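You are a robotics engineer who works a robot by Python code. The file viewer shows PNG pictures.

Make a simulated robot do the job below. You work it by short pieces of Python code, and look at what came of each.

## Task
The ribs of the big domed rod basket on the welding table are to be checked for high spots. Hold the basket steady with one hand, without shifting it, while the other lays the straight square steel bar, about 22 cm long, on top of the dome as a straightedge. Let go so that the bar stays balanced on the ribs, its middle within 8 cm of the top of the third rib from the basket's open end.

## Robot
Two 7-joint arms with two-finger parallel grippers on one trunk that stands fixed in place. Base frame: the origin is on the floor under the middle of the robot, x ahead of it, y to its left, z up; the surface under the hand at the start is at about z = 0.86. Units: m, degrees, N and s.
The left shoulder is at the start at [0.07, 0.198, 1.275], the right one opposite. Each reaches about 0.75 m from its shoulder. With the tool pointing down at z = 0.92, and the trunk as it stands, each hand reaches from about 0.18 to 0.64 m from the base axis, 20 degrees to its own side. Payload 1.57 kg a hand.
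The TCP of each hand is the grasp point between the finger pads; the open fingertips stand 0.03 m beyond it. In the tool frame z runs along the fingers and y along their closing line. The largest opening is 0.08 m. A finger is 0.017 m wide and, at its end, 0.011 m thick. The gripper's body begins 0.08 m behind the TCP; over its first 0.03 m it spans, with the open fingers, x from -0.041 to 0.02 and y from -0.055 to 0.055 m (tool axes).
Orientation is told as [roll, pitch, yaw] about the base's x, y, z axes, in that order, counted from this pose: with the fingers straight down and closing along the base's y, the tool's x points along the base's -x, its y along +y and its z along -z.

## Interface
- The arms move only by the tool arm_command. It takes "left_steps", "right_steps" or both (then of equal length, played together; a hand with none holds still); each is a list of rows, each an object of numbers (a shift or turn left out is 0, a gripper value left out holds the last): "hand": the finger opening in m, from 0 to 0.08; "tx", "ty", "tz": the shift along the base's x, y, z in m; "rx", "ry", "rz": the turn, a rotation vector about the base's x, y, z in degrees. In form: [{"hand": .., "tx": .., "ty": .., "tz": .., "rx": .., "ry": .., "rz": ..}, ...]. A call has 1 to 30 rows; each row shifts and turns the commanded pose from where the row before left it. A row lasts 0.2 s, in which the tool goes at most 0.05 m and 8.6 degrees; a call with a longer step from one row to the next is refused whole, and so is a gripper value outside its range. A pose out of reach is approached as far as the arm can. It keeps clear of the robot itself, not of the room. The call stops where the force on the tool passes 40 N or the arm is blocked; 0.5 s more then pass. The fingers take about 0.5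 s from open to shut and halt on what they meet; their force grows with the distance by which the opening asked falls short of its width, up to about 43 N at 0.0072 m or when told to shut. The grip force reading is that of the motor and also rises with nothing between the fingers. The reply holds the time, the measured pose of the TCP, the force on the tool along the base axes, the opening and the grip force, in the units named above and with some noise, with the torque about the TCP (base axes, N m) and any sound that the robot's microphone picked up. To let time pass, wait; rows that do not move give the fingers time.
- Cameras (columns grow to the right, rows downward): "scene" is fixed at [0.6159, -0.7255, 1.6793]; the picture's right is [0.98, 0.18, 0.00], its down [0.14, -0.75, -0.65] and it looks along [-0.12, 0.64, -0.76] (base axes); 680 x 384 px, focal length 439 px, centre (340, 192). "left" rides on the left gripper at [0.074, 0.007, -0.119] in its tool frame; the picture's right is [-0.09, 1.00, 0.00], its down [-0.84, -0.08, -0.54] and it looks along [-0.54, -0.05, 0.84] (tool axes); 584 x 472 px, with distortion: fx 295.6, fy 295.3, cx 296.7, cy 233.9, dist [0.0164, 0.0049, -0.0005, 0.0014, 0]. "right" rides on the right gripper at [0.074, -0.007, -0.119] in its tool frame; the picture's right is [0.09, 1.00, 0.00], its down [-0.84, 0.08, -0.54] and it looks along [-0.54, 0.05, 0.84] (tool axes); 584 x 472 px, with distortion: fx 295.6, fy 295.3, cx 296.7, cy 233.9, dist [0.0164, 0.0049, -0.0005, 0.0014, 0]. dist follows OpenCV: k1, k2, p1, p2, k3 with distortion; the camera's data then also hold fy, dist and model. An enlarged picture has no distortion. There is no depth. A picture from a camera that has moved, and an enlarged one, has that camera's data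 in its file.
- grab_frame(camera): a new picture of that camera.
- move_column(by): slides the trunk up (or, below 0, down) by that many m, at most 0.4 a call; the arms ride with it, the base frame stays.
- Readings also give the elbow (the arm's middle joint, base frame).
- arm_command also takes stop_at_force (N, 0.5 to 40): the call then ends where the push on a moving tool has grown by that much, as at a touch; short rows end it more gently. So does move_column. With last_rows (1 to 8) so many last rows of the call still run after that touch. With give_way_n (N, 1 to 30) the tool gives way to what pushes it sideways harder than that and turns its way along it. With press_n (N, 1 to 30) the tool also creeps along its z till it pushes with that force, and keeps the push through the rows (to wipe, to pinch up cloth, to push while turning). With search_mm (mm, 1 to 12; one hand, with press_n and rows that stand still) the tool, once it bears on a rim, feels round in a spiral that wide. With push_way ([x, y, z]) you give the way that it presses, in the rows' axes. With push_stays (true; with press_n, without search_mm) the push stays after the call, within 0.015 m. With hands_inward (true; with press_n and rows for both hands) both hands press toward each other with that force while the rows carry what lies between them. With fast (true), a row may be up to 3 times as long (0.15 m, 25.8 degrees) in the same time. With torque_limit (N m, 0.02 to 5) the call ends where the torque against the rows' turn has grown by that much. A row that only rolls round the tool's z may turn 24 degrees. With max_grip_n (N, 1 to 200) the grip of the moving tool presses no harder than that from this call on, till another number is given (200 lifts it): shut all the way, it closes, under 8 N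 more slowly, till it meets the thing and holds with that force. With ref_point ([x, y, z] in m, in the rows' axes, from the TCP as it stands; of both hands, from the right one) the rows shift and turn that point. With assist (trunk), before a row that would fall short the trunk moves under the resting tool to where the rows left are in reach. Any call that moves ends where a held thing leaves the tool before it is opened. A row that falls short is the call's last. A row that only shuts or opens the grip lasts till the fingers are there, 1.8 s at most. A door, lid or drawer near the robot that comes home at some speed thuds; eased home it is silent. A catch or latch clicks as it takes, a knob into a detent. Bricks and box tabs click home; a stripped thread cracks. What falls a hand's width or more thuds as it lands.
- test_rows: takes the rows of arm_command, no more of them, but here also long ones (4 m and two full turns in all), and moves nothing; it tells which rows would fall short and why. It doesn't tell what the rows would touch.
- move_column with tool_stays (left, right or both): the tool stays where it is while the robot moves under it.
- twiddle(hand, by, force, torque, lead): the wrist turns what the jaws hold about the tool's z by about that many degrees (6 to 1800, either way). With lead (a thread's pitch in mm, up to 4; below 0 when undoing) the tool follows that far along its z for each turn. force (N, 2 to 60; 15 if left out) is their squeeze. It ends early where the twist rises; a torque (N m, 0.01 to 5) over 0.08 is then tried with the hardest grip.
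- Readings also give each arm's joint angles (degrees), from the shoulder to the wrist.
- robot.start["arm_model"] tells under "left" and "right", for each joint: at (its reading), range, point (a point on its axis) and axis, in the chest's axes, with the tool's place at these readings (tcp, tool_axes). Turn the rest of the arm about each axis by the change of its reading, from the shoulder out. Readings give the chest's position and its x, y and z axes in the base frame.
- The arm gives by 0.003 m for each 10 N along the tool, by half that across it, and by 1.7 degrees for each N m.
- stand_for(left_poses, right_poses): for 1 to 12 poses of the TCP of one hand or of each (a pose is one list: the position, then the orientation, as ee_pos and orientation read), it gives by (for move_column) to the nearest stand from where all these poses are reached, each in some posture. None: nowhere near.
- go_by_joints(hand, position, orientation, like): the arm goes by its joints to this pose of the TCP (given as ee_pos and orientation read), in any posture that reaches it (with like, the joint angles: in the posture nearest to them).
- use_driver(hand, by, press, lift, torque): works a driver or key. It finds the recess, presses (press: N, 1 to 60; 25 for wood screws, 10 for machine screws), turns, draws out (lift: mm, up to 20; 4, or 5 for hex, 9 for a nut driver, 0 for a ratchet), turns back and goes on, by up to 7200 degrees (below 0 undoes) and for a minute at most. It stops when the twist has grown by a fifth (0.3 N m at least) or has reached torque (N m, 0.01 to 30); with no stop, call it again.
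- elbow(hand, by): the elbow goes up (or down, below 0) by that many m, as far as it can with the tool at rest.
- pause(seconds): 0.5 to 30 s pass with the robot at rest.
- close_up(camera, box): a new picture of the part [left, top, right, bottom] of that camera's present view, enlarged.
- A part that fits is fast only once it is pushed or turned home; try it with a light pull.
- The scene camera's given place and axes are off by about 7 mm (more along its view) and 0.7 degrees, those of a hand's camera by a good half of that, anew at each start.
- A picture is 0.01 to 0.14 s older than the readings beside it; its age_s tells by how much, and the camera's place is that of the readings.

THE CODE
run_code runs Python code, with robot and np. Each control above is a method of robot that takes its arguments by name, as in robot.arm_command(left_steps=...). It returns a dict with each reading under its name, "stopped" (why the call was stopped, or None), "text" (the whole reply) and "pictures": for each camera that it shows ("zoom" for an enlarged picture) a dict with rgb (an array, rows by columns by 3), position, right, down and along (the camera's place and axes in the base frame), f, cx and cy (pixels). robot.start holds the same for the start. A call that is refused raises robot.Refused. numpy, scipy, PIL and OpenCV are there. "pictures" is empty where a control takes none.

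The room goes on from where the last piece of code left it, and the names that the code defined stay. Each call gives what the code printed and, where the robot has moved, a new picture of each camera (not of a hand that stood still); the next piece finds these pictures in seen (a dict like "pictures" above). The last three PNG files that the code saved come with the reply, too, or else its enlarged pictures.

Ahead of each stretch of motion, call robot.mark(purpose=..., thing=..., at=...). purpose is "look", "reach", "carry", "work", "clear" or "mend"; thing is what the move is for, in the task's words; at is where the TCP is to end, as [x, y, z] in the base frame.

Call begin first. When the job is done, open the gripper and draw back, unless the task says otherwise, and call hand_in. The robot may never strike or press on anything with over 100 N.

Request:
begin()

```text
The code runs in /workdir/runs/start0.
t: 0.0
left_ee_pos: [0.4458, 0.0005, 1.2162]
left_orientation: [0.1, 0.1, -0.1]
left_contact_force: [-0.1, 0.6, 0.9]
left_moment: [0.0, -0.01, 0.04]
left_grip_width: 0.0801
left_gripper_force: 0.0
left_joint angles: [114.7, 19.1, -89.0, 93.1, 113.9, -97.5, 75.8]
left_elbow: [0.2932, 0.2544, 1.3777]
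right_ee_pos: [0.3848, -0.3814, 1.2744]
right_orientation: [0.1, 0.1, -0.1]
right_contact_force: [-0.5, 0.6, 0.5]
right_moment: [0.02, -0.02, 0.01]
right_grip_width: 0.0802
right_gripper_force: 0.1
right_joint angles: [-0.7, 118.2, 24.2, 102.5, 123.5, -103.7, 23.0]
right_elbow: [0.0956, -0.413, 1.4036]
trunk travel left (down, up): [-0.848, 0.092]
chest position: [0.0032, -0.0024, 1.2741]
chest axes: [[1.0, 0.0, -0.0024], [0.0, 1.0, 0.0012], [0.0024, -0.0012, 1.0]]
at 0 s; pictures: scene, right, left
```

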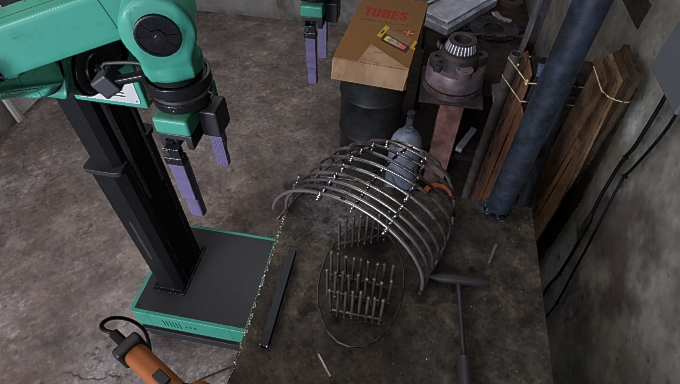

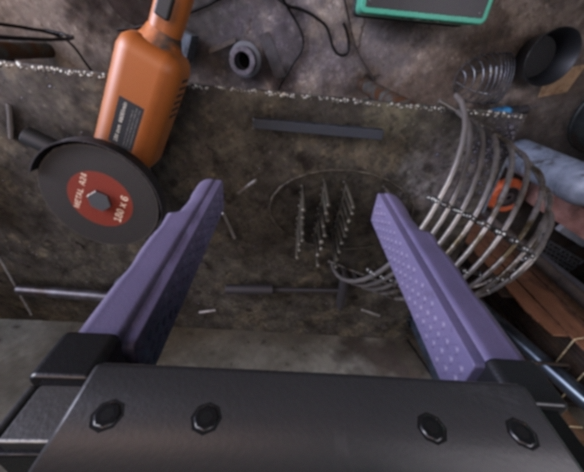

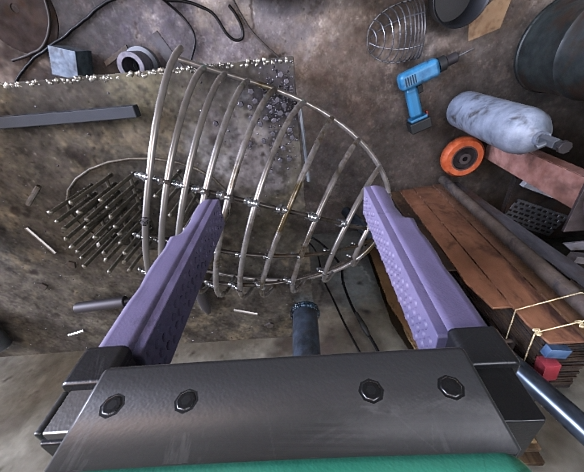

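```python
import numpy as np, cv2
from PIL import Image
print(robot.start.keys())
for k,p in robot.start['pictures'].items():
    print(k,{a:b for a,b in p.items() if a!='rgb'})
print(robot.start['arm_model'])
z1=robot.close_up(camera='scene',box=[250,120,480,310])
z2=robot.close_up(camera='scene',box=[220,230,420,370])
z3=robot.close_up(camera='left',box=[120,30,410,320])
for z in (z1,z2,z3):
    p=z['pictures']['zoom'];print(p['rgb'].shape,{a:b for a,b in p.items() if a!='rgb'})
```

```text
dict_keys(['stopped', 'text', 't', 'left_ee_pos', 'left_orientation', 'left_contact_force', 'left_moment', 'left_grip_width', 'left_gripper_force', 'left_joint angles', 'left_elbow', 'right_ee_pos', 'right_orientation', 'right_contact_force', 'right_moment', 'right_grip_width', 'right_gripper_force', 'right_joint angles', 'right_elbow', 'trunk travel left (down, up)', 'chest position', 'chest axes', 'pictures', 'arm_model'])
scene {'position': array([ 0.6159, -0.7255,  1.6793]), 'right': array([0.9828, 0.1846, 0.    ]), 'down': array([ 0.1409, -0.7502, -0.6461]), 'along': array([-0.1192,  0.635 , -0.7633]), 'f': 438.8, 'cx': 340.0, 'cy': 192.0, 'age_s': 0.112}
right {'position': array([ 0.3096, -0.39  ,  1.3941]), 'right': array([-9.250e-02,  9.958e-01,  2.000e-04]), 'down': array([0.8376, 0.0778, 0.5407]), 'along': array([ 0.5383,  0.0502, -0.8412]), 'f': 295.6, 'cx': 296.7, 'cy': 233.9, 'fy': 295.3, 'dist': array([ 0.0164,  0.0049, -0.0005,  0.0014,  0.    ]), 'model': 'radial', 'age_s': 0.138}
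left {'position': array([0.3716, 0.0076, 1.3337]), 'right': array([ 9.340e-02,  9.956e-01, -9.000e-04]), 'down': array([ 0.8369, -0.0781,  0.5418]), 'along': array([ 0.5394, -0.0514, -0.8404]), 'f': 295.6, 'cx': 296.7, 'cy': 233.9, 'fy': 295.3, 'dist': array([ 0.0164,  0.0049, -0.0005,  0.0014,  0.    ]), 'model': 'radial', 'age_s': 0.129}
{'left': {'at': [114.74, 19.1, -89.0, 93.08, 113.91, -97.54, 75.76], 'range': [[-66.0, 170.0], [-23.0, 147.0], [-147.0, 147.0], [2.0, 144.0], [-164.0, 164.0], [-115.0, 115.0], [-172.0, 172.0]], 'point': [[0.067, 0.135, 0.0003], [0.067, 0.1998, 0.0002], [0.1312, 0.2244, 0.03], [0.2892, 0.2555, 0.1037], [0.3356, 0.1755, 0.1271], [0.4384, 0.0033, 0.1531], [0.4386, 0.0032, 0.0981]], 'axis': [[0.0, -1.0, 0.0012], [-0.4207, 0.0011, 0.9072], [-0.8572, -0.3278, -0.3971], [0.4258, -0.0175, -0.9047], [-0.2431, 0.9608, -0.133], [-0.9693, -0.2457, -0.0035], [-0.0038, 0.0009, 1.0]], 'slides': [False, False, False, False, False, False, False], 'tcp': [0.4392, 0.0031, -0.0569], 'tool_axes': [[-1.0, 0.0002, -0.0038], [0.0002, 1.0, -0.0009], [0.0038, -0.0009, -1.0]]}, 'right': {'at': [-0.72, 118.22, 24.15, 102.45, 123.54, -103.75, 22.97], 'range': [[-66.0, 170.0], [-23.0, 147.0], [-147.0, 147.0], [2.0, 144.0], [-164.0, 164.0], [-115.0, 115.0], [-172.0, 172.0]], 'point': [[0.067, -0.132, 0.0006], [0.067, -0.1969, 0.0007], [0.0673, -0.2629, 0.0362], [0.0936, -0.4115, 0.1288], [0.1808, -0.3996, 0.1658], [0.3765, -0.379, 0.2125], [0.3767, -0.379, 0.1575]], 'axis': [[0.0, -1.0, 0.0012], [-0.9999, 0.0, 0.0102], [0.0048, -0.8806, 0.4739], [-0.401, 0.4324, 0.8076], [0.8935, 0.3792, 0.2406], [0.3901, -0.9208, 0.0026], [0.0038, -0.0012, -1.0]], 'slides': [False, False, False, False, False, False, False], 'tcp': [0.3772, -0.3792, 0.0026], 'tool_axes': [[-1.0, 0.0001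, -0.0038], [0.0001, 1.0, -0.0012], [0.0038, -0.0012, -1.0]]}}
(384, 680, 3) {'position': array([ 0.6159, -0.7255,  1.6793]), 'right': array([0.9828, 0.1846, 0.    ]), 'down': array([ 0.1409, -0.7502, -0.6461]), 'along': array([-0.1192,  0.635 , -0.7633]), 'f': 886.9, 'cx': 289.5, 'cy': 145.5, 'age_s': 0.112}
(384, 680, 3) {'position': array([ 0.6159, -0.7255,  1.6793]), 'right': array([0.9828, 0.1846, 0.    ]), 'down': array([ 0.1409, -0.7502, -0.6461]), 'along': array([-0.1192,  0.635 , -0.7633]), 'f': 1203.7, 'cx': 394.9, 'cy': -104.2, 'age_s': 0.112}
(475, 584, 3) {'position': array([0.3716, 0.0076, 1.3337]), 'right': array([ 9.340e-02,  9.956e-01, -9.000e-04]), 'down': array([ 0.8369, -0.0781,  0.5418]), 'along': array([ 0.5394, -0.0514, -0.8404]), 'f': 486.9, 'cx': 343.9, 'cy': 332.9, 'age_s': 0.129}
at 0 s; pictures: 002_zoom.png, 003_zoom.png, 004_zoom.png
```

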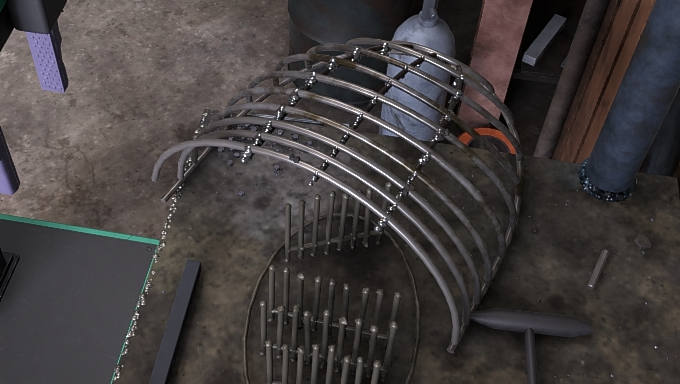

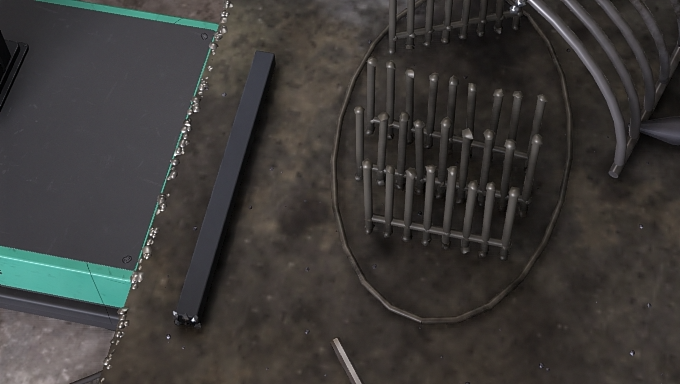

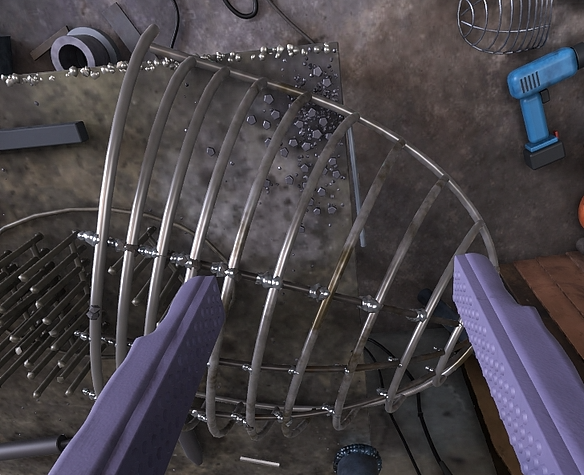

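```python
S=robot.start['pictures']
def zoom(cam,box):
    p=robot.close_up(camera=cam,box=box)['pictures']['zoom'];return p
def ray(p,u,v):
    fy=p.get('fy',p['f'])
    if 'dist' in p and p['dist'] is not None:
        K=np.array([[p['f'],0,p['cx']],[0,fy,p['cy']],[0,0,1]])
        x,y=cv2.undistortPoints(np.array([[[u,v]]],float),K,np.array(p['dist']))[0,0]
    else:
        x=(u-p['cx'])/p['f'];y=(v-p['cy'])/fy
    d=np.array(p['along'])+x*np.array(p['right'])+y*np.array(p['down'])
    return np.array(p['position']),d/np.linalg.norm(d)
def onz(p,u,v,z):
    o,d=ray(p,u,v);return o+d*(z-o[2])/d[2]
def proj(p,X):
    X=np.atleast_2d(X)-p['position']
    c=np.stack([X@p['right'],X@p['down'],X@p['along']],1)
    fy=p.get('fy',p['f'])
    K=np.array([[p['f'],0,p['cx']],[0,fy,p['cy']],[0,0,1]])
    d=np.array(p['dist']) if 'dist' in p else np.zeros(5)
    return cv2.projectPoints(c,np.zeros(3),np.zeros(3),K,d)[0][:,0]
def tri(*obs):
    A=np.zeros((3,3));b=np.zeros(3);R=[]
    for p,u,v in obs:
        o,d=ray(p,u,v);M=np.eye(3)-np.outer(d,d);A+=M;b+=M@o;R.append((o,M))
    X=np.linalg.solve(A,b)
    return X,[round(float(np.linalg.norm(M@(X-o))),4) for o,M in R]
def save(p,name,s=2):
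    im=Image.fromarray(p['rgb'] if isinstance(p,dict) else p);im.resize((int(im.width*s),int(im.height*s)),Image.LANCZOS).save(name)
ZS=zoom('scene',[262,128,470,300]);save(ZS,'zs.png')
ZL=zoom('left',[120,30,410,320]);save(ZL,'zl.png')
ZR=zoom('right',[320,80,570,310]);save(ZR,'zr.png')
```

```text
at 0 s; pictures: zs.png, zl.png, zr.png
```

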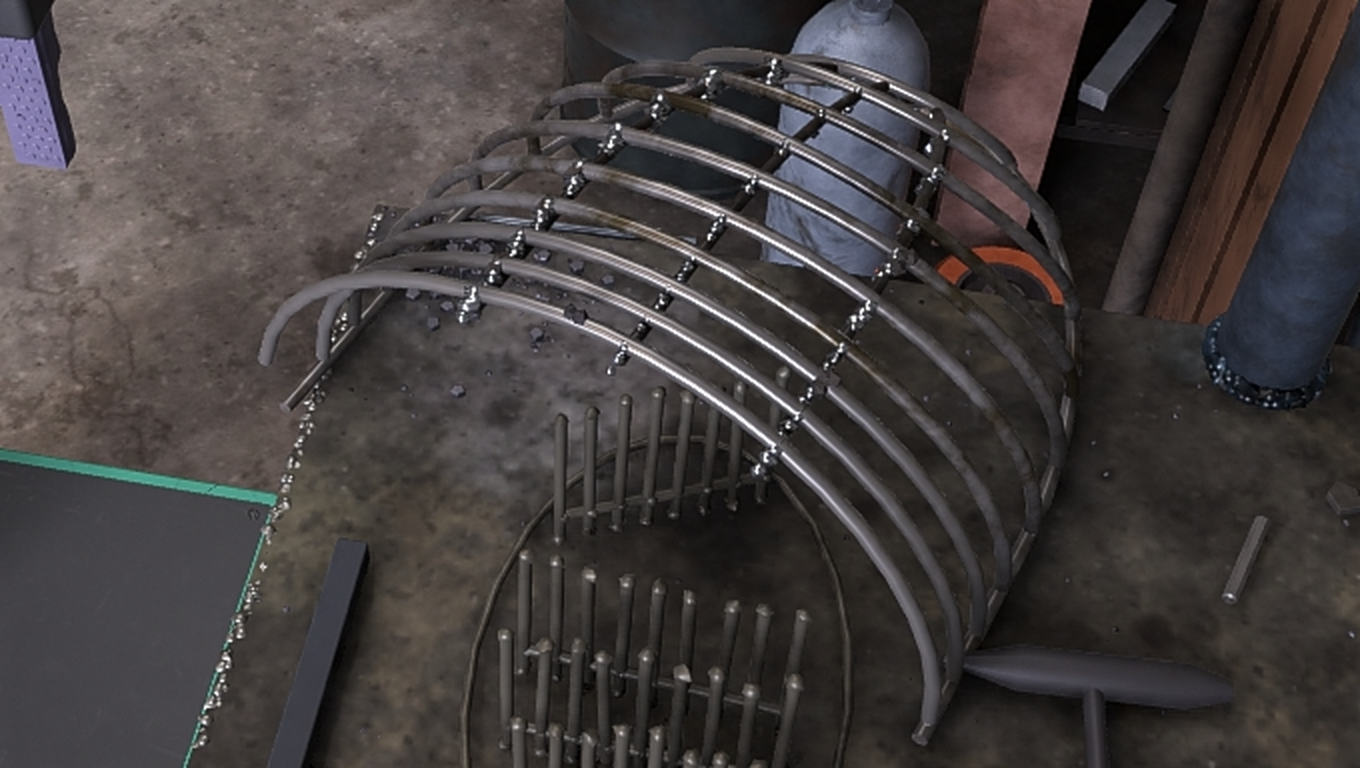

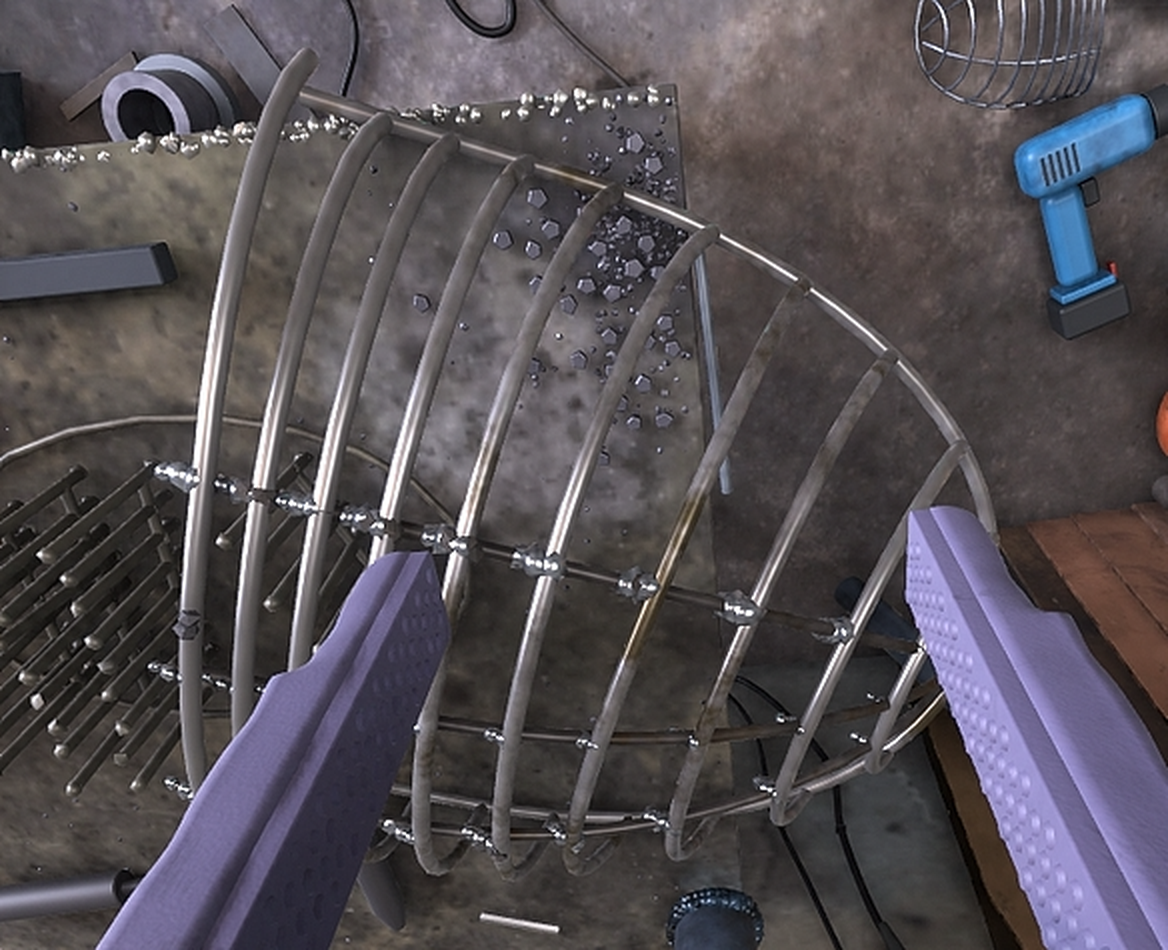

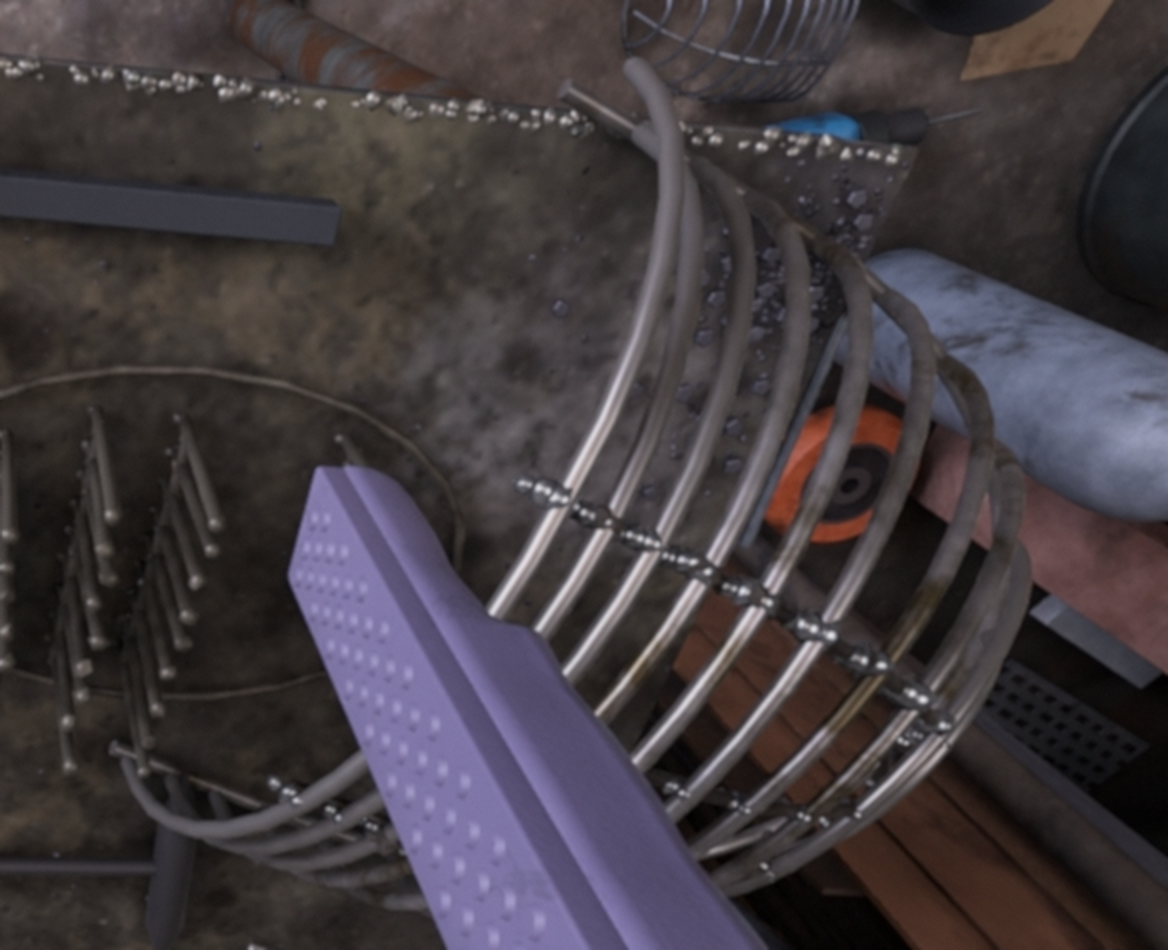

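```python
def h(p,u,v,s=2): return (p,(u+.5)/s-.5,(v+.5)/s-.5)
F={'rib1end':[(265,360),(308,55),(633,66)],
'rimend':[(286,405),None,(565,90)],
'corner':[(378,207),(676,85),(916,146)],
's1end':[(462,320),(150,467),(520,483)],
's2end':[(610,371),(152,668),None],
's3end':[(756,472),(168,783),(272,782)],
'rimfar':[(920,742),None,(113,748)],
'blob':[(575,316),(188,625),None],
'r1':[(474,290),(201,480),(562,498)],
'r2':[(498,264),(260,496),(610,520)],
'r3':[(520,234),(323,510),(661,543)],
'r4':[(547,203),(388,527),(710,570)],
'r5':[(579,166),(463,545),(765,600)],
'r6':[(617,130),(553,566),(826,632)],
'r7':[(662,98),(655,590),(884,665)],
'r8':[(712,72),(750,612),(920,700)],
'r9':[(775,62),(845,632),(945,722)]}
for k,v in F.items():
    X,e=tri(*[h(p,*q) for p,q in zip((ZS,ZL,ZR),v) if q])
    print(k,X.round(4),e)
ZB_S=zoom('scene',[235,243,325,355]);save(ZB_S,'a.png')
ZB_R=zoom('right',[240,90,400,170]);save(ZB_R,'b.png')
ZB_L=zoom('left',[0,70,160,160]);save(ZB_L,'c.png')
```

```text
rib1end [ 0.3565 -0.1412  0.8888] [0.0067, 0.0067, 0.0024]
rimend [ 0.3663 -0.1585  0.8762] [0.003, 0.003]
corner [ 0.379  -0.001   0.8612] [0.0074, 0.0085, 0.0037]
s1end [ 0.4747 -0.1919  1.0113] [0.0061, 0.0043, 0.0029]
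s2end [ 0.5467 -0.2172  1.0218] [0.0068, 0.0068]
s3end [ 0.6144 -0.2445  1.007 ] [0.0084, 0.006, 0.0026]
rimfar [ 0.6985 -0.2884  0.881 ] [0.0052, 0.0052]
blob [ 0.5273 -0.1938  1.0261] [0.0068, 0.0068]
r1 [ 0.4783 -0.1756  1.0133] [0.0074, 0.0063, 0.002]
r2 [ 0.4855 -0.157   1.0131] [0.008, 0.0068, 0.0029]
r3 [ 0.4921 -0.1366  1.0136] [0.009, 0.0073, 0.0033]
r4 [ 0.5005 -0.1154  1.0141] [0.0091, 0.0072, 0.0033]
r5 [ 0.5104 -0.0902  1.0145] [0.0085, 0.0067, 0.0028]
r6 [ 0.5231 -0.06    1.0117] [0.0086, 0.0066, 0.0031]
r7 [ 0.54   -0.0248  1.004 ] [0.0094, 0.0072, 0.0036]
r8 [0.5609 0.0103 0.992 ] [0.0092, 0.0066, 0.0029]
r9 [0.589  0.0521 0.9662] [0.0088, 0.0066, 0.0036]
at 0 s; pictures: a.png, b.png, c.png
```

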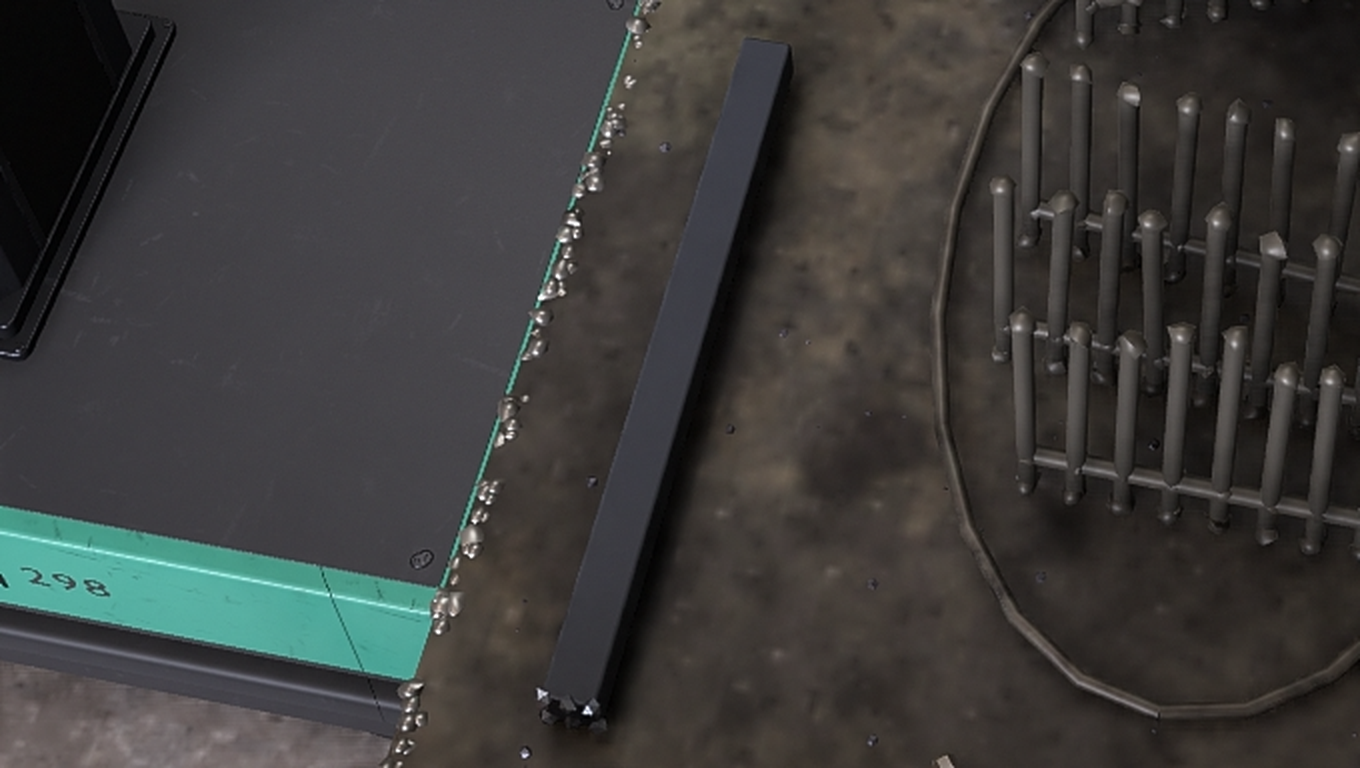

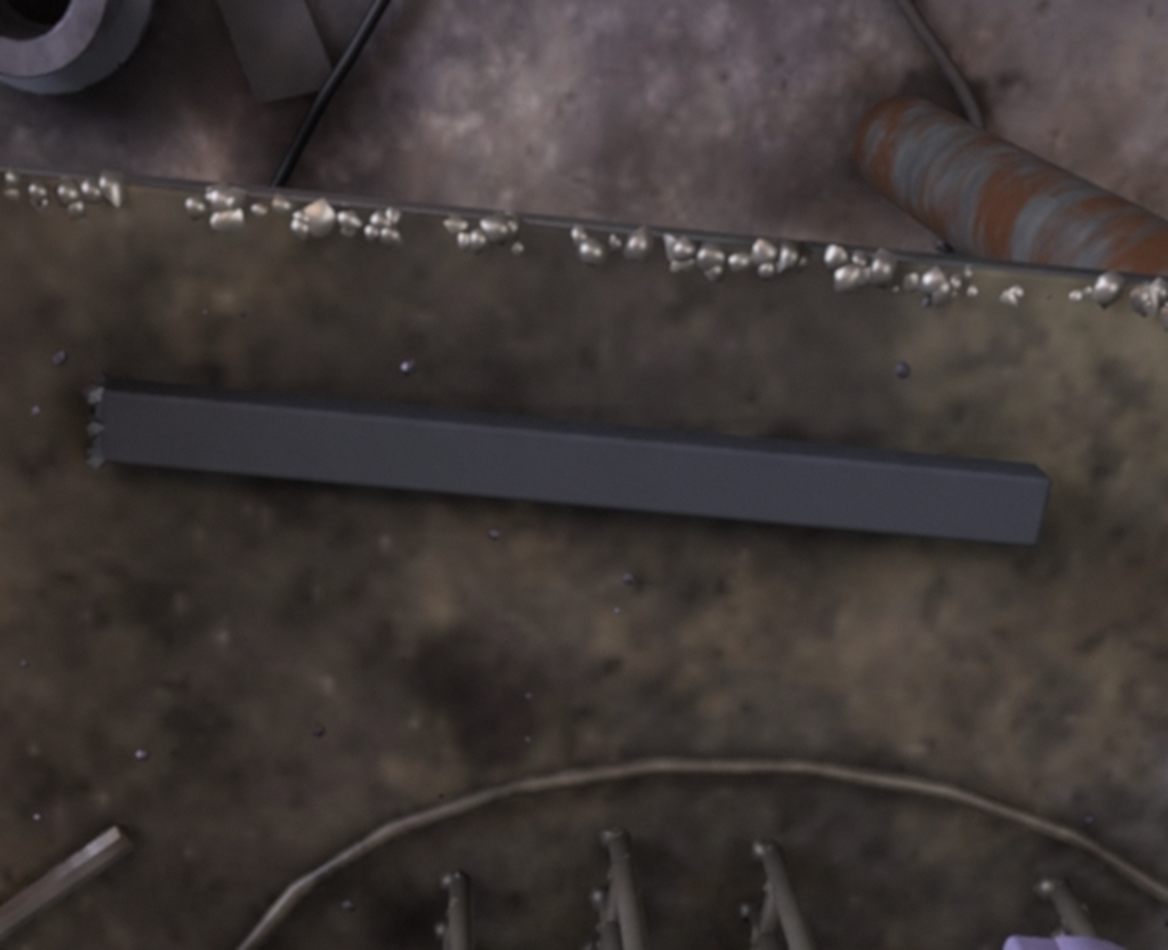

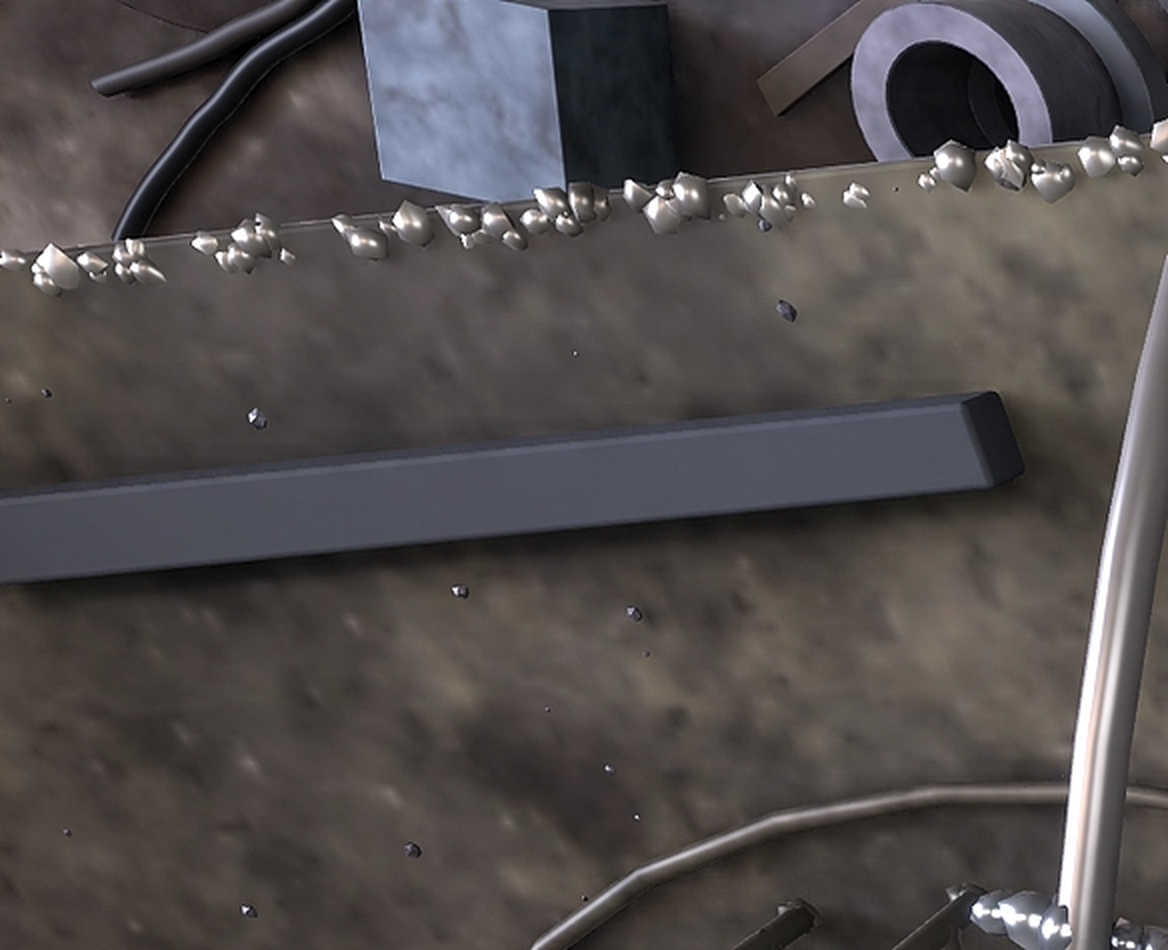

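```python
ZF_R=zoom('scene',[150,120,260,225]);
ZF_L=zoom('scene',[270,10,370,95]);
from scipy.spatial.transform import Rotation as Rot
R0=np.diag([-1.,1,-1])
def toolR(o): return Rot.from_euler('xyz',o,degrees=True).as_matrix()@R0
def draw(p,pts,name,s=2,col=(255,255,0)):
    im=np.array(Image.fromarray(p['rgb']).resize((p['rgb'].shape[1]*s,p['rgb'].shape[0]*s),Image.LANCZOS))
    for u,v in proj(p,pts):
        cv2.circle(im,(int(round((u+.5)*s-.5)),int(round((v+.5)*s-.5))),2,col,-1)
    Image.fromarray(im).save(name)
st=robot.start
def tips(r,hand):
    R=toolR(r[hand+'_orientation']);P=np.array(r[hand+'_ee_pos']);w=r[hand+'_grip_width']/2
    return np.array([P+R@[x,s*(w+t),0.03] for s in(-1,1) for x in(-.0085,.0085) for t in(0,.011)])
draw(ZF_R,tips(st,'right'),'a.png');draw(ZF_L,tips(st,'left'),'b.png')
draw(S['left'],tips(st,'left'),'c.png')
```

```text
at 0 s; pictures: a.png, b.png, c.png
```

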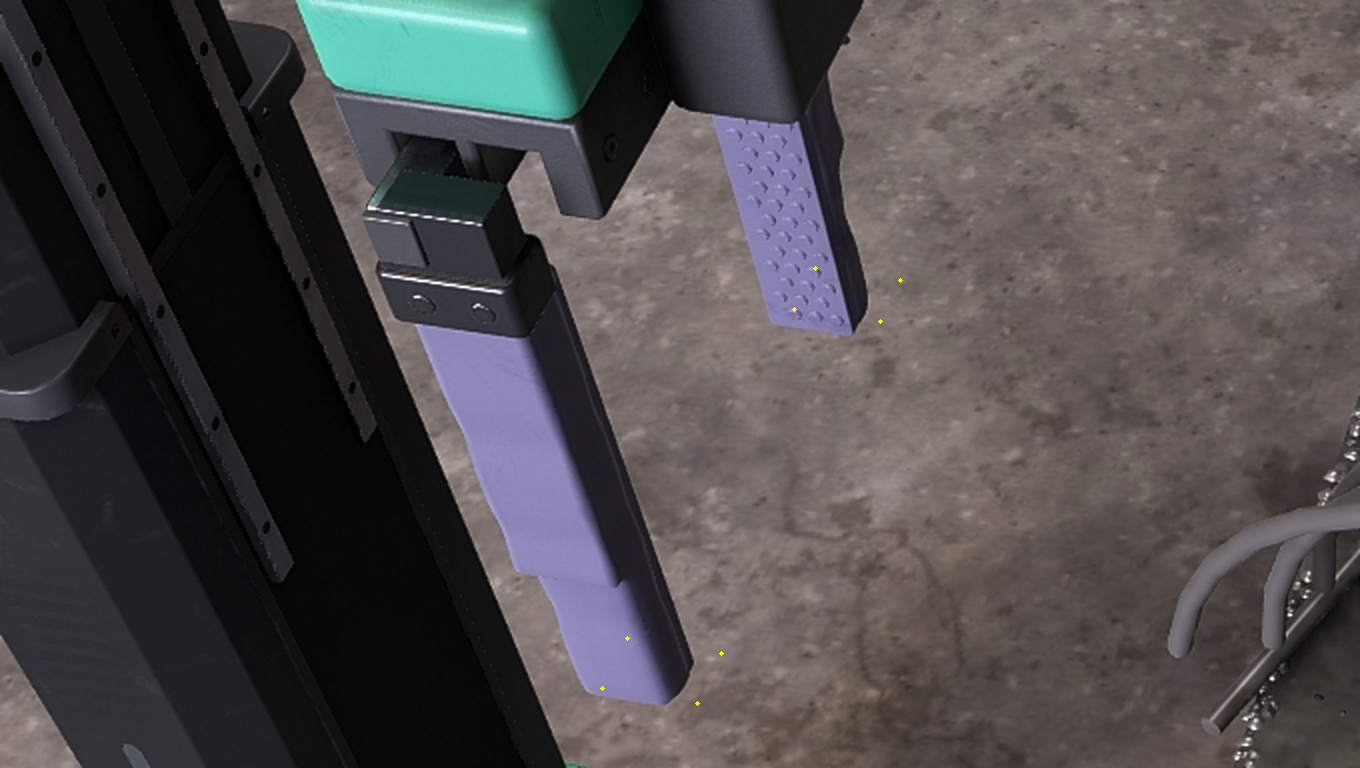

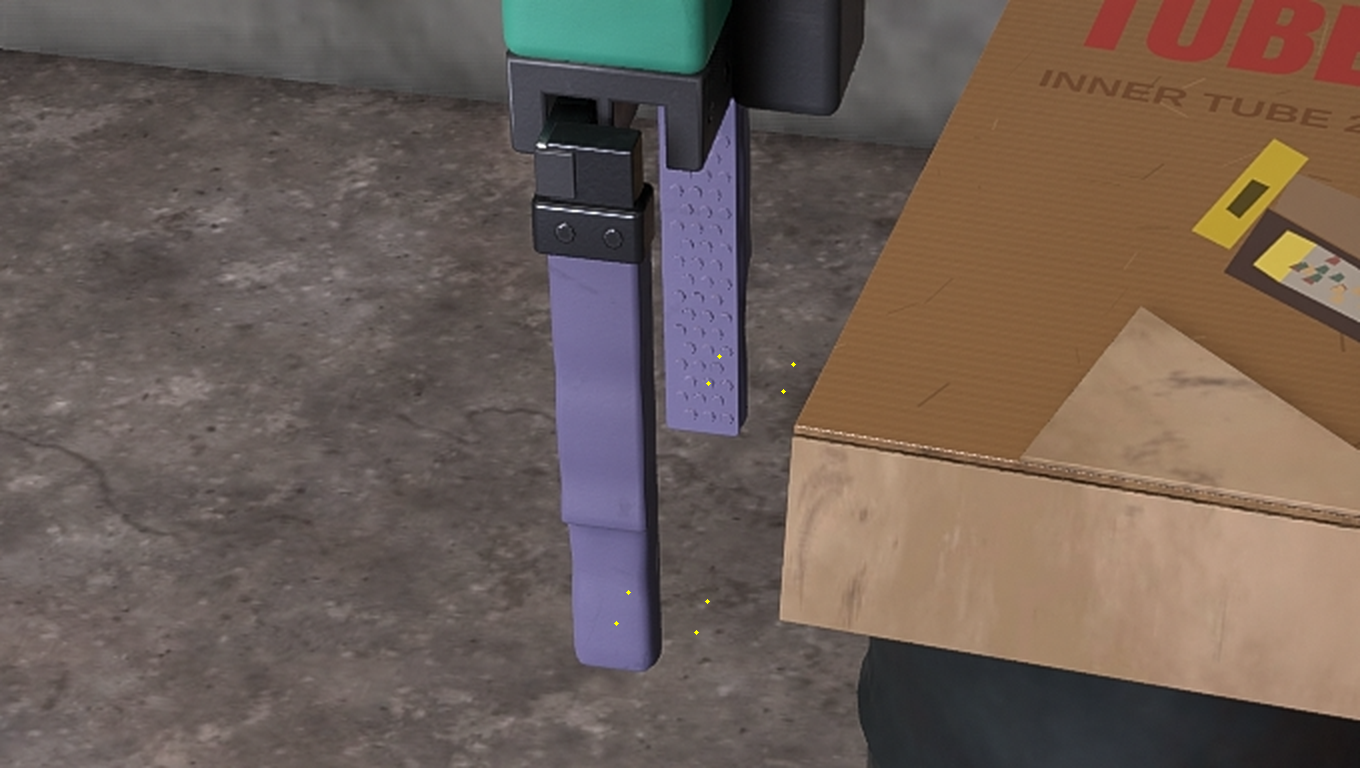

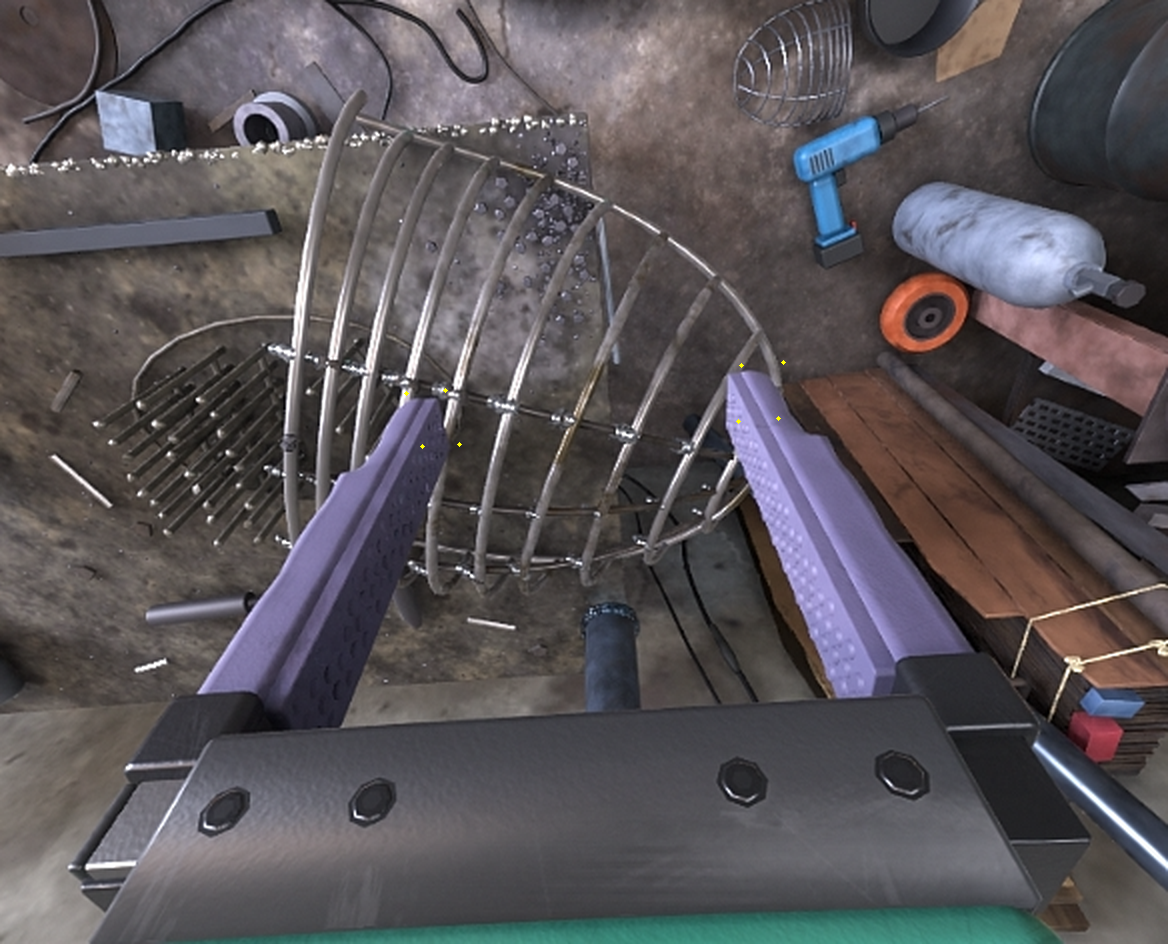

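```python
ZT_L=zoom('left',[185,140,405,280]);ZT_R=zoom('right',[185,140,405,280])
draw(ZT_L,tips(st,'left'),'a.png');draw(ZT_R,tips(st,'right'),'b.png')
```

```text
at 0 s; pictures: a.png, b.png
```

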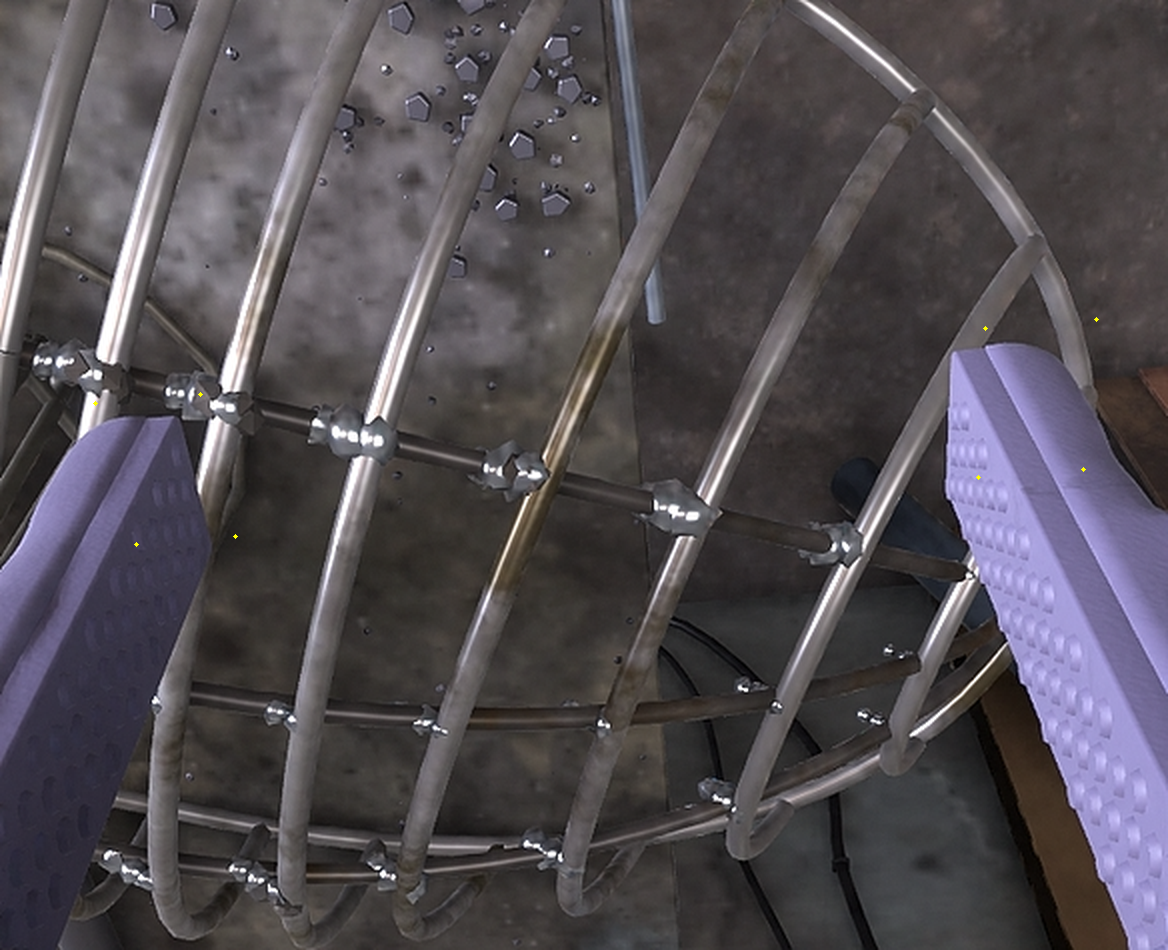

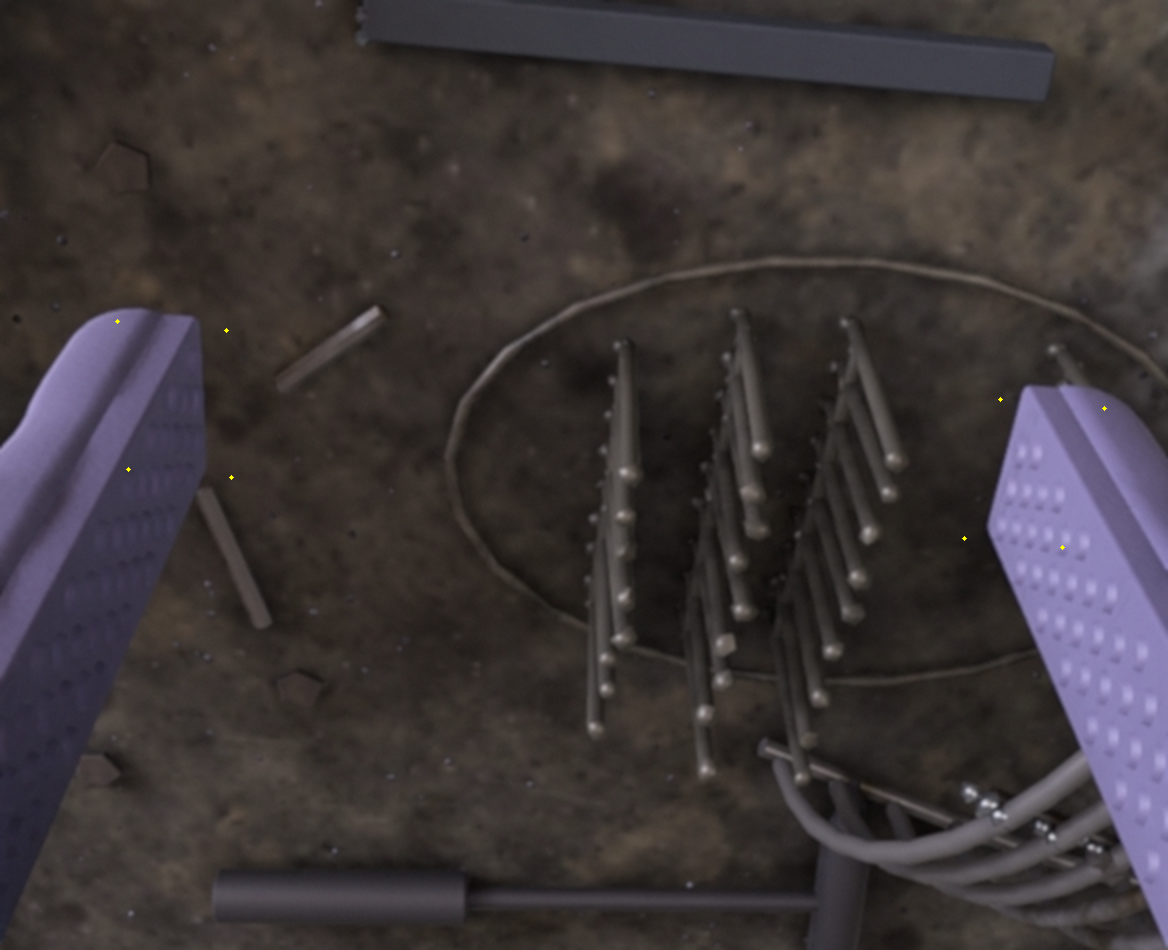

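```python
from scipy.optimize import least_squares
for p in (ZS,ZB_S,ZF_R,ZF_L,S['scene']):p['cam']='scene'
for p in (ZL,ZB_L,ZT_L,S['left']):p['cam']='left'
for p in (ZR,ZB_R,ZT_R,S['right']):p['cam']='right'
CAL={'scene':np.zeros(6),'left':np.zeros(6),'right':np.zeros(6)}
def cor(p,c=None):
    c=CAL[p['cam']] if c is None else c
    B=np.stack([p['right'],p['down'],p['along']],1)
    U,_,Vt=np.linalg.svd(B);B=U@Vt
    B2=B@Rot.from_rotvec(c[3:]).as_matrix()
    q=dict(p);q['position']=np.array(p['position'])+B@c[:3];q['right'],q['down'],q['along']=B2.T
    return q
OBS={}
for k,v in F.items():
    OBS[k]=[(h(p,*q),(3 if k[0]=='r' and len(k)==2 else 1.3)) for p,q in zip((ZS,ZL,ZR),v) if q]
G={'A':[(665,147),(787,311),(903,370)],'B':[(592,482),(257,418),(407,367)],'C':[(730,429),(460,591),(494,535)],
'D':[(784,332),(634,613),(629,579)],'E':[(872,583),(412,850),(319,732)],'F':[(872,741),(249,911),(141,755)],'G':[(526,752),None,(59,358)],
'b+n':[(745,39),(962,403),(1049,478)],'b+f':[(789,43),(988,487),(1035,545)],'b-n':[(547,690),None,(104,390)],'b-f':[(600,698),None,(103,461)]}
for k,v in G.items():
    OBS[k]=[(h(p,*q),1.5 if len(k)==1 else 2.5) for p,q in zip((ZB_S,ZB_L,ZB_R),v) if q]
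def tp(r,hand,x,s,z=0.03):
    return np.array(r[hand+'_ee_pos'])+toolR(r[hand+'_orientation'])@[x*.0082,s*0.04,z]
KN=[(h(ZF_R,772,324),tp(st,'right',1,1),3),(h(ZF_R,852,335),tp(st,'right',-1,1),3),(h(ZF_R,693,664),tp(st,'right',-1,-1),3),
(h(ZF_L,667,428),tp(st,'left',1,1),3),(h(ZF_L,739,435),tp(st,'left',-1,1),3),(h(ZF_L,661,647),tp(st,'left',-1,-1),4),
(h(ZT_L,951,351),tp(st,'left',1,1),3),(h(ZT_L,946,492),tp(st,'left',-1,1),3),(h(ZT_L,180,417),tp(st,'left',1,-1),3),(h(ZT_L,211,550),tp(st,'left',-1,-1),3),
(h(ZT_R,1025,386),tp(st,'right',1,1),3),(h(ZT_R,987,527),tp(st,'right',-1,1),3),(h(ZT_R,198,317),tp(st,'right',1,-1),3),(h(ZT_R,206,467),tp(st,'right',-1,-1),3)]
def bundle():
    names=list(OBS);cams=['scene','left','right']
    x0=np.concatenate([CAL[c] for c in cams]+[tri(*[(cor(o[0]),o[1],o[2]) for o,_ in OBS[k]])[0] for k in names])
    def res(x):
        C={c:x[6*i:6*i+6] for i,c in enumerate(cams)};r=[];cache={}
        def cc(p):
            if id(p) not in cache: cache[id(p)]=cor(p,C[p['cam']])
            return cache[id(p)]
        for c in cams:
            k=1 if c=='scene' else .55
            r+=list(C[c][:3]/(0.006*k))+list(C[c][3:]/(np.radians(.6)*k))
        for i,k in enumerate(names):
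            X=x[18+3*i:21+3*i]
            for (p,u,v),s in OBS[k]: r+=list((proj(cc(p),X)[0]-[u,v])/s)
        for (p,u,v),X,s in KN: r+=list((proj(cc(p),X)[0]-[u,v])/s)
        return np.array(r)
    s=least_squares(res,x0,loss='soft_l1',x_scale=0.01)
    for i,c in enumerate(cams): CAL[c]=s.x[6*i:6*i+6];print(c,(CAL[c][:3]*1000).round(1),np.degrees(CAL[c][3:]).round(2))
    print('rms',np.sqrt((s.fun**2).mean()),abs(s.fun).max())
    return {k:s.x[18+3*i:21+3*i] for i,k in enumerate(names)}
PT=bundle()
for k in PT: print(k,PT[k].round(4),tri(*[(cor(o[0]),o[1],o[2]) for o,_ in OBS[k]])[1])
```

```text
scene [  1.6  -1.2 -16.2] [ 0.22  0.69 -0.44]
left [ 1.9 -1.3 -1.9] [ 0.15  0.3  -0.05]
right [-0.7  0.   9.7] [-0.04  0.31  0.36]
rms 0.43153098669451057 2.9496331662562105
rib1end [ 0.361  -0.137   0.8866] [0.0003, 0.0003, 0.0006]
rimend [ 0.374  -0.1513  0.8692] [0.0005, 0.0005]
corner [0.3838 0.0048 0.8586] [0.0005, 0.0006, 0.0009]
s1end [ 0.4791 -0.1887  1.0091] [0.0012, 0.0016, 0.0004]
s2end [ 0.5523 -0.2123  1.0199] [0.0002, 0.0002]
s3end [ 0.6213 -0.2411  1.0022] [0.0003, 0.0003, 0.0004]
rimfar [ 0.7148 -0.2793  0.8645] [0.0003, 0.0003]
blob [ 0.5325 -0.1886  1.0247] [0.0003, 0.0003]
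r1 [ 0.4833 -0.1721  1.0101] [0.0009, 0.0006, 0.001]
r2 [ 0.4905 -0.1531  1.0101] [0.0006, 0.0009, 0.0003]
r3 [ 0.4974 -0.1323  1.0104] [0.0012, 0.0012, 0.0001]
r4 [ 0.5061 -0.1109  1.0107] [0.0012, 0.0011, 0.0001]
r5 [ 0.5163 -0.0855  1.0107] [0.0007, 0.0004, 0.0007]
r6 [ 0.5294 -0.0546  1.0077] [0.0004, 0.0002, 0.0005]
r7 [ 0.5468 -0.0184  0.9996] [0.0004, 0.0005, 0.0001]
r8 [0.5688 0.0179 0.9863] [0.0009, 0.0008, 0.0014]
r9 [0.5975 0.0612 0.96  ] [0.0011, 0.0008, 0.0006]
A [ 0.4064 -0.2652  0.8614] [0.0003, 0.0002, 0.0001]
B [ 0.4159 -0.3786  0.8611] [0.0001, 0.0001, 0.0001]
C [ 0.4515 -0.3549  0.8618] [0.0002, 0.0001, 0.0002]
D [ 0.4591 -0.3212  0.8618] [0.0001, 0.0002, 0.0001]
E [ 0.5037 -0.3933  0.8621] [0.0002, 0.0001, 0.0002]
F [ 0.514  -0.4375  0.8614] [0.0001, 0.0001, 0.0001]
G [ 0.421  -0.4582  0.8608] [0.0001, 0.0001]
b+n [ 0.424  -0.2302  0.8759] [0.0001, 0.0, 0.0001]
b+f [ 0.4389 -0.2301  0.8776] [0.0002, 0.0002, 0.0002]
b-n [ 0.4243 -0.4459  0.8751] [0.0005, 0.0005]
b-f [ 0.4395 -0.4458  0.8764] [0.0005, 0.0005]
at 0 s; pictures: none, as the robot has not moved
```

```python
ang=np.radians(20.6);a=np.array([np.sin(ang),np.cos(ang),0]);b=np.array([np.cos(ang),-np.sin(ang),0])
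O=(PT['rimend']+PT['rimfar'])/2;O[2]=0
def loc(X): X=np.array(X)-O;return np.array([X@b,X@a,X[2]])
def glob(s,t,z): return O+b*s+a*t+np.array([0,0,z])
for k in F: print(k,loc(PT[k]).round(4))
ZD_S=zoom('scene',[295,135,435,225]);ZD_S['cam']='scene';save(ZD_S,'a.png')
ZD_L=zoom('left',[130,140,290,300]);ZD_L['cam']='left';save(ZD_L,'b.png')
```

```text
rib1end [-0.1992  0.0088  0.8866]
rimend [-1.820e-01 -1.000e-04  8.692e-01]
corner [-0.2278  0.1495  0.8586]
s1end [-0.0705  0.0019  1.0091]
s2end [0.0064 0.0055 1.0199]
s3end [0.0811 0.0029 1.0022]
rimfar [1.820e-01 1.000e-04 8.645e-01]
blob [-0.0205  0.0208  1.0247]
r1 [-0.0724  0.0189  1.0101]
r2 [-0.0723  0.0393  1.0101]
r3 [-0.0732  0.0611  1.0104]
r4 [-0.0726  0.0843  1.0107]
r5 [-0.072   0.1116  1.0107]
r6 [-0.0706  0.1451  1.0077]
r7 [-0.067   0.1852  0.9996]
r8 [-0.0592  0.2268  0.9863]
r9 [-0.0476  0.2775  0.96  ]
at 0 s; pictures: a.png, b.png
```

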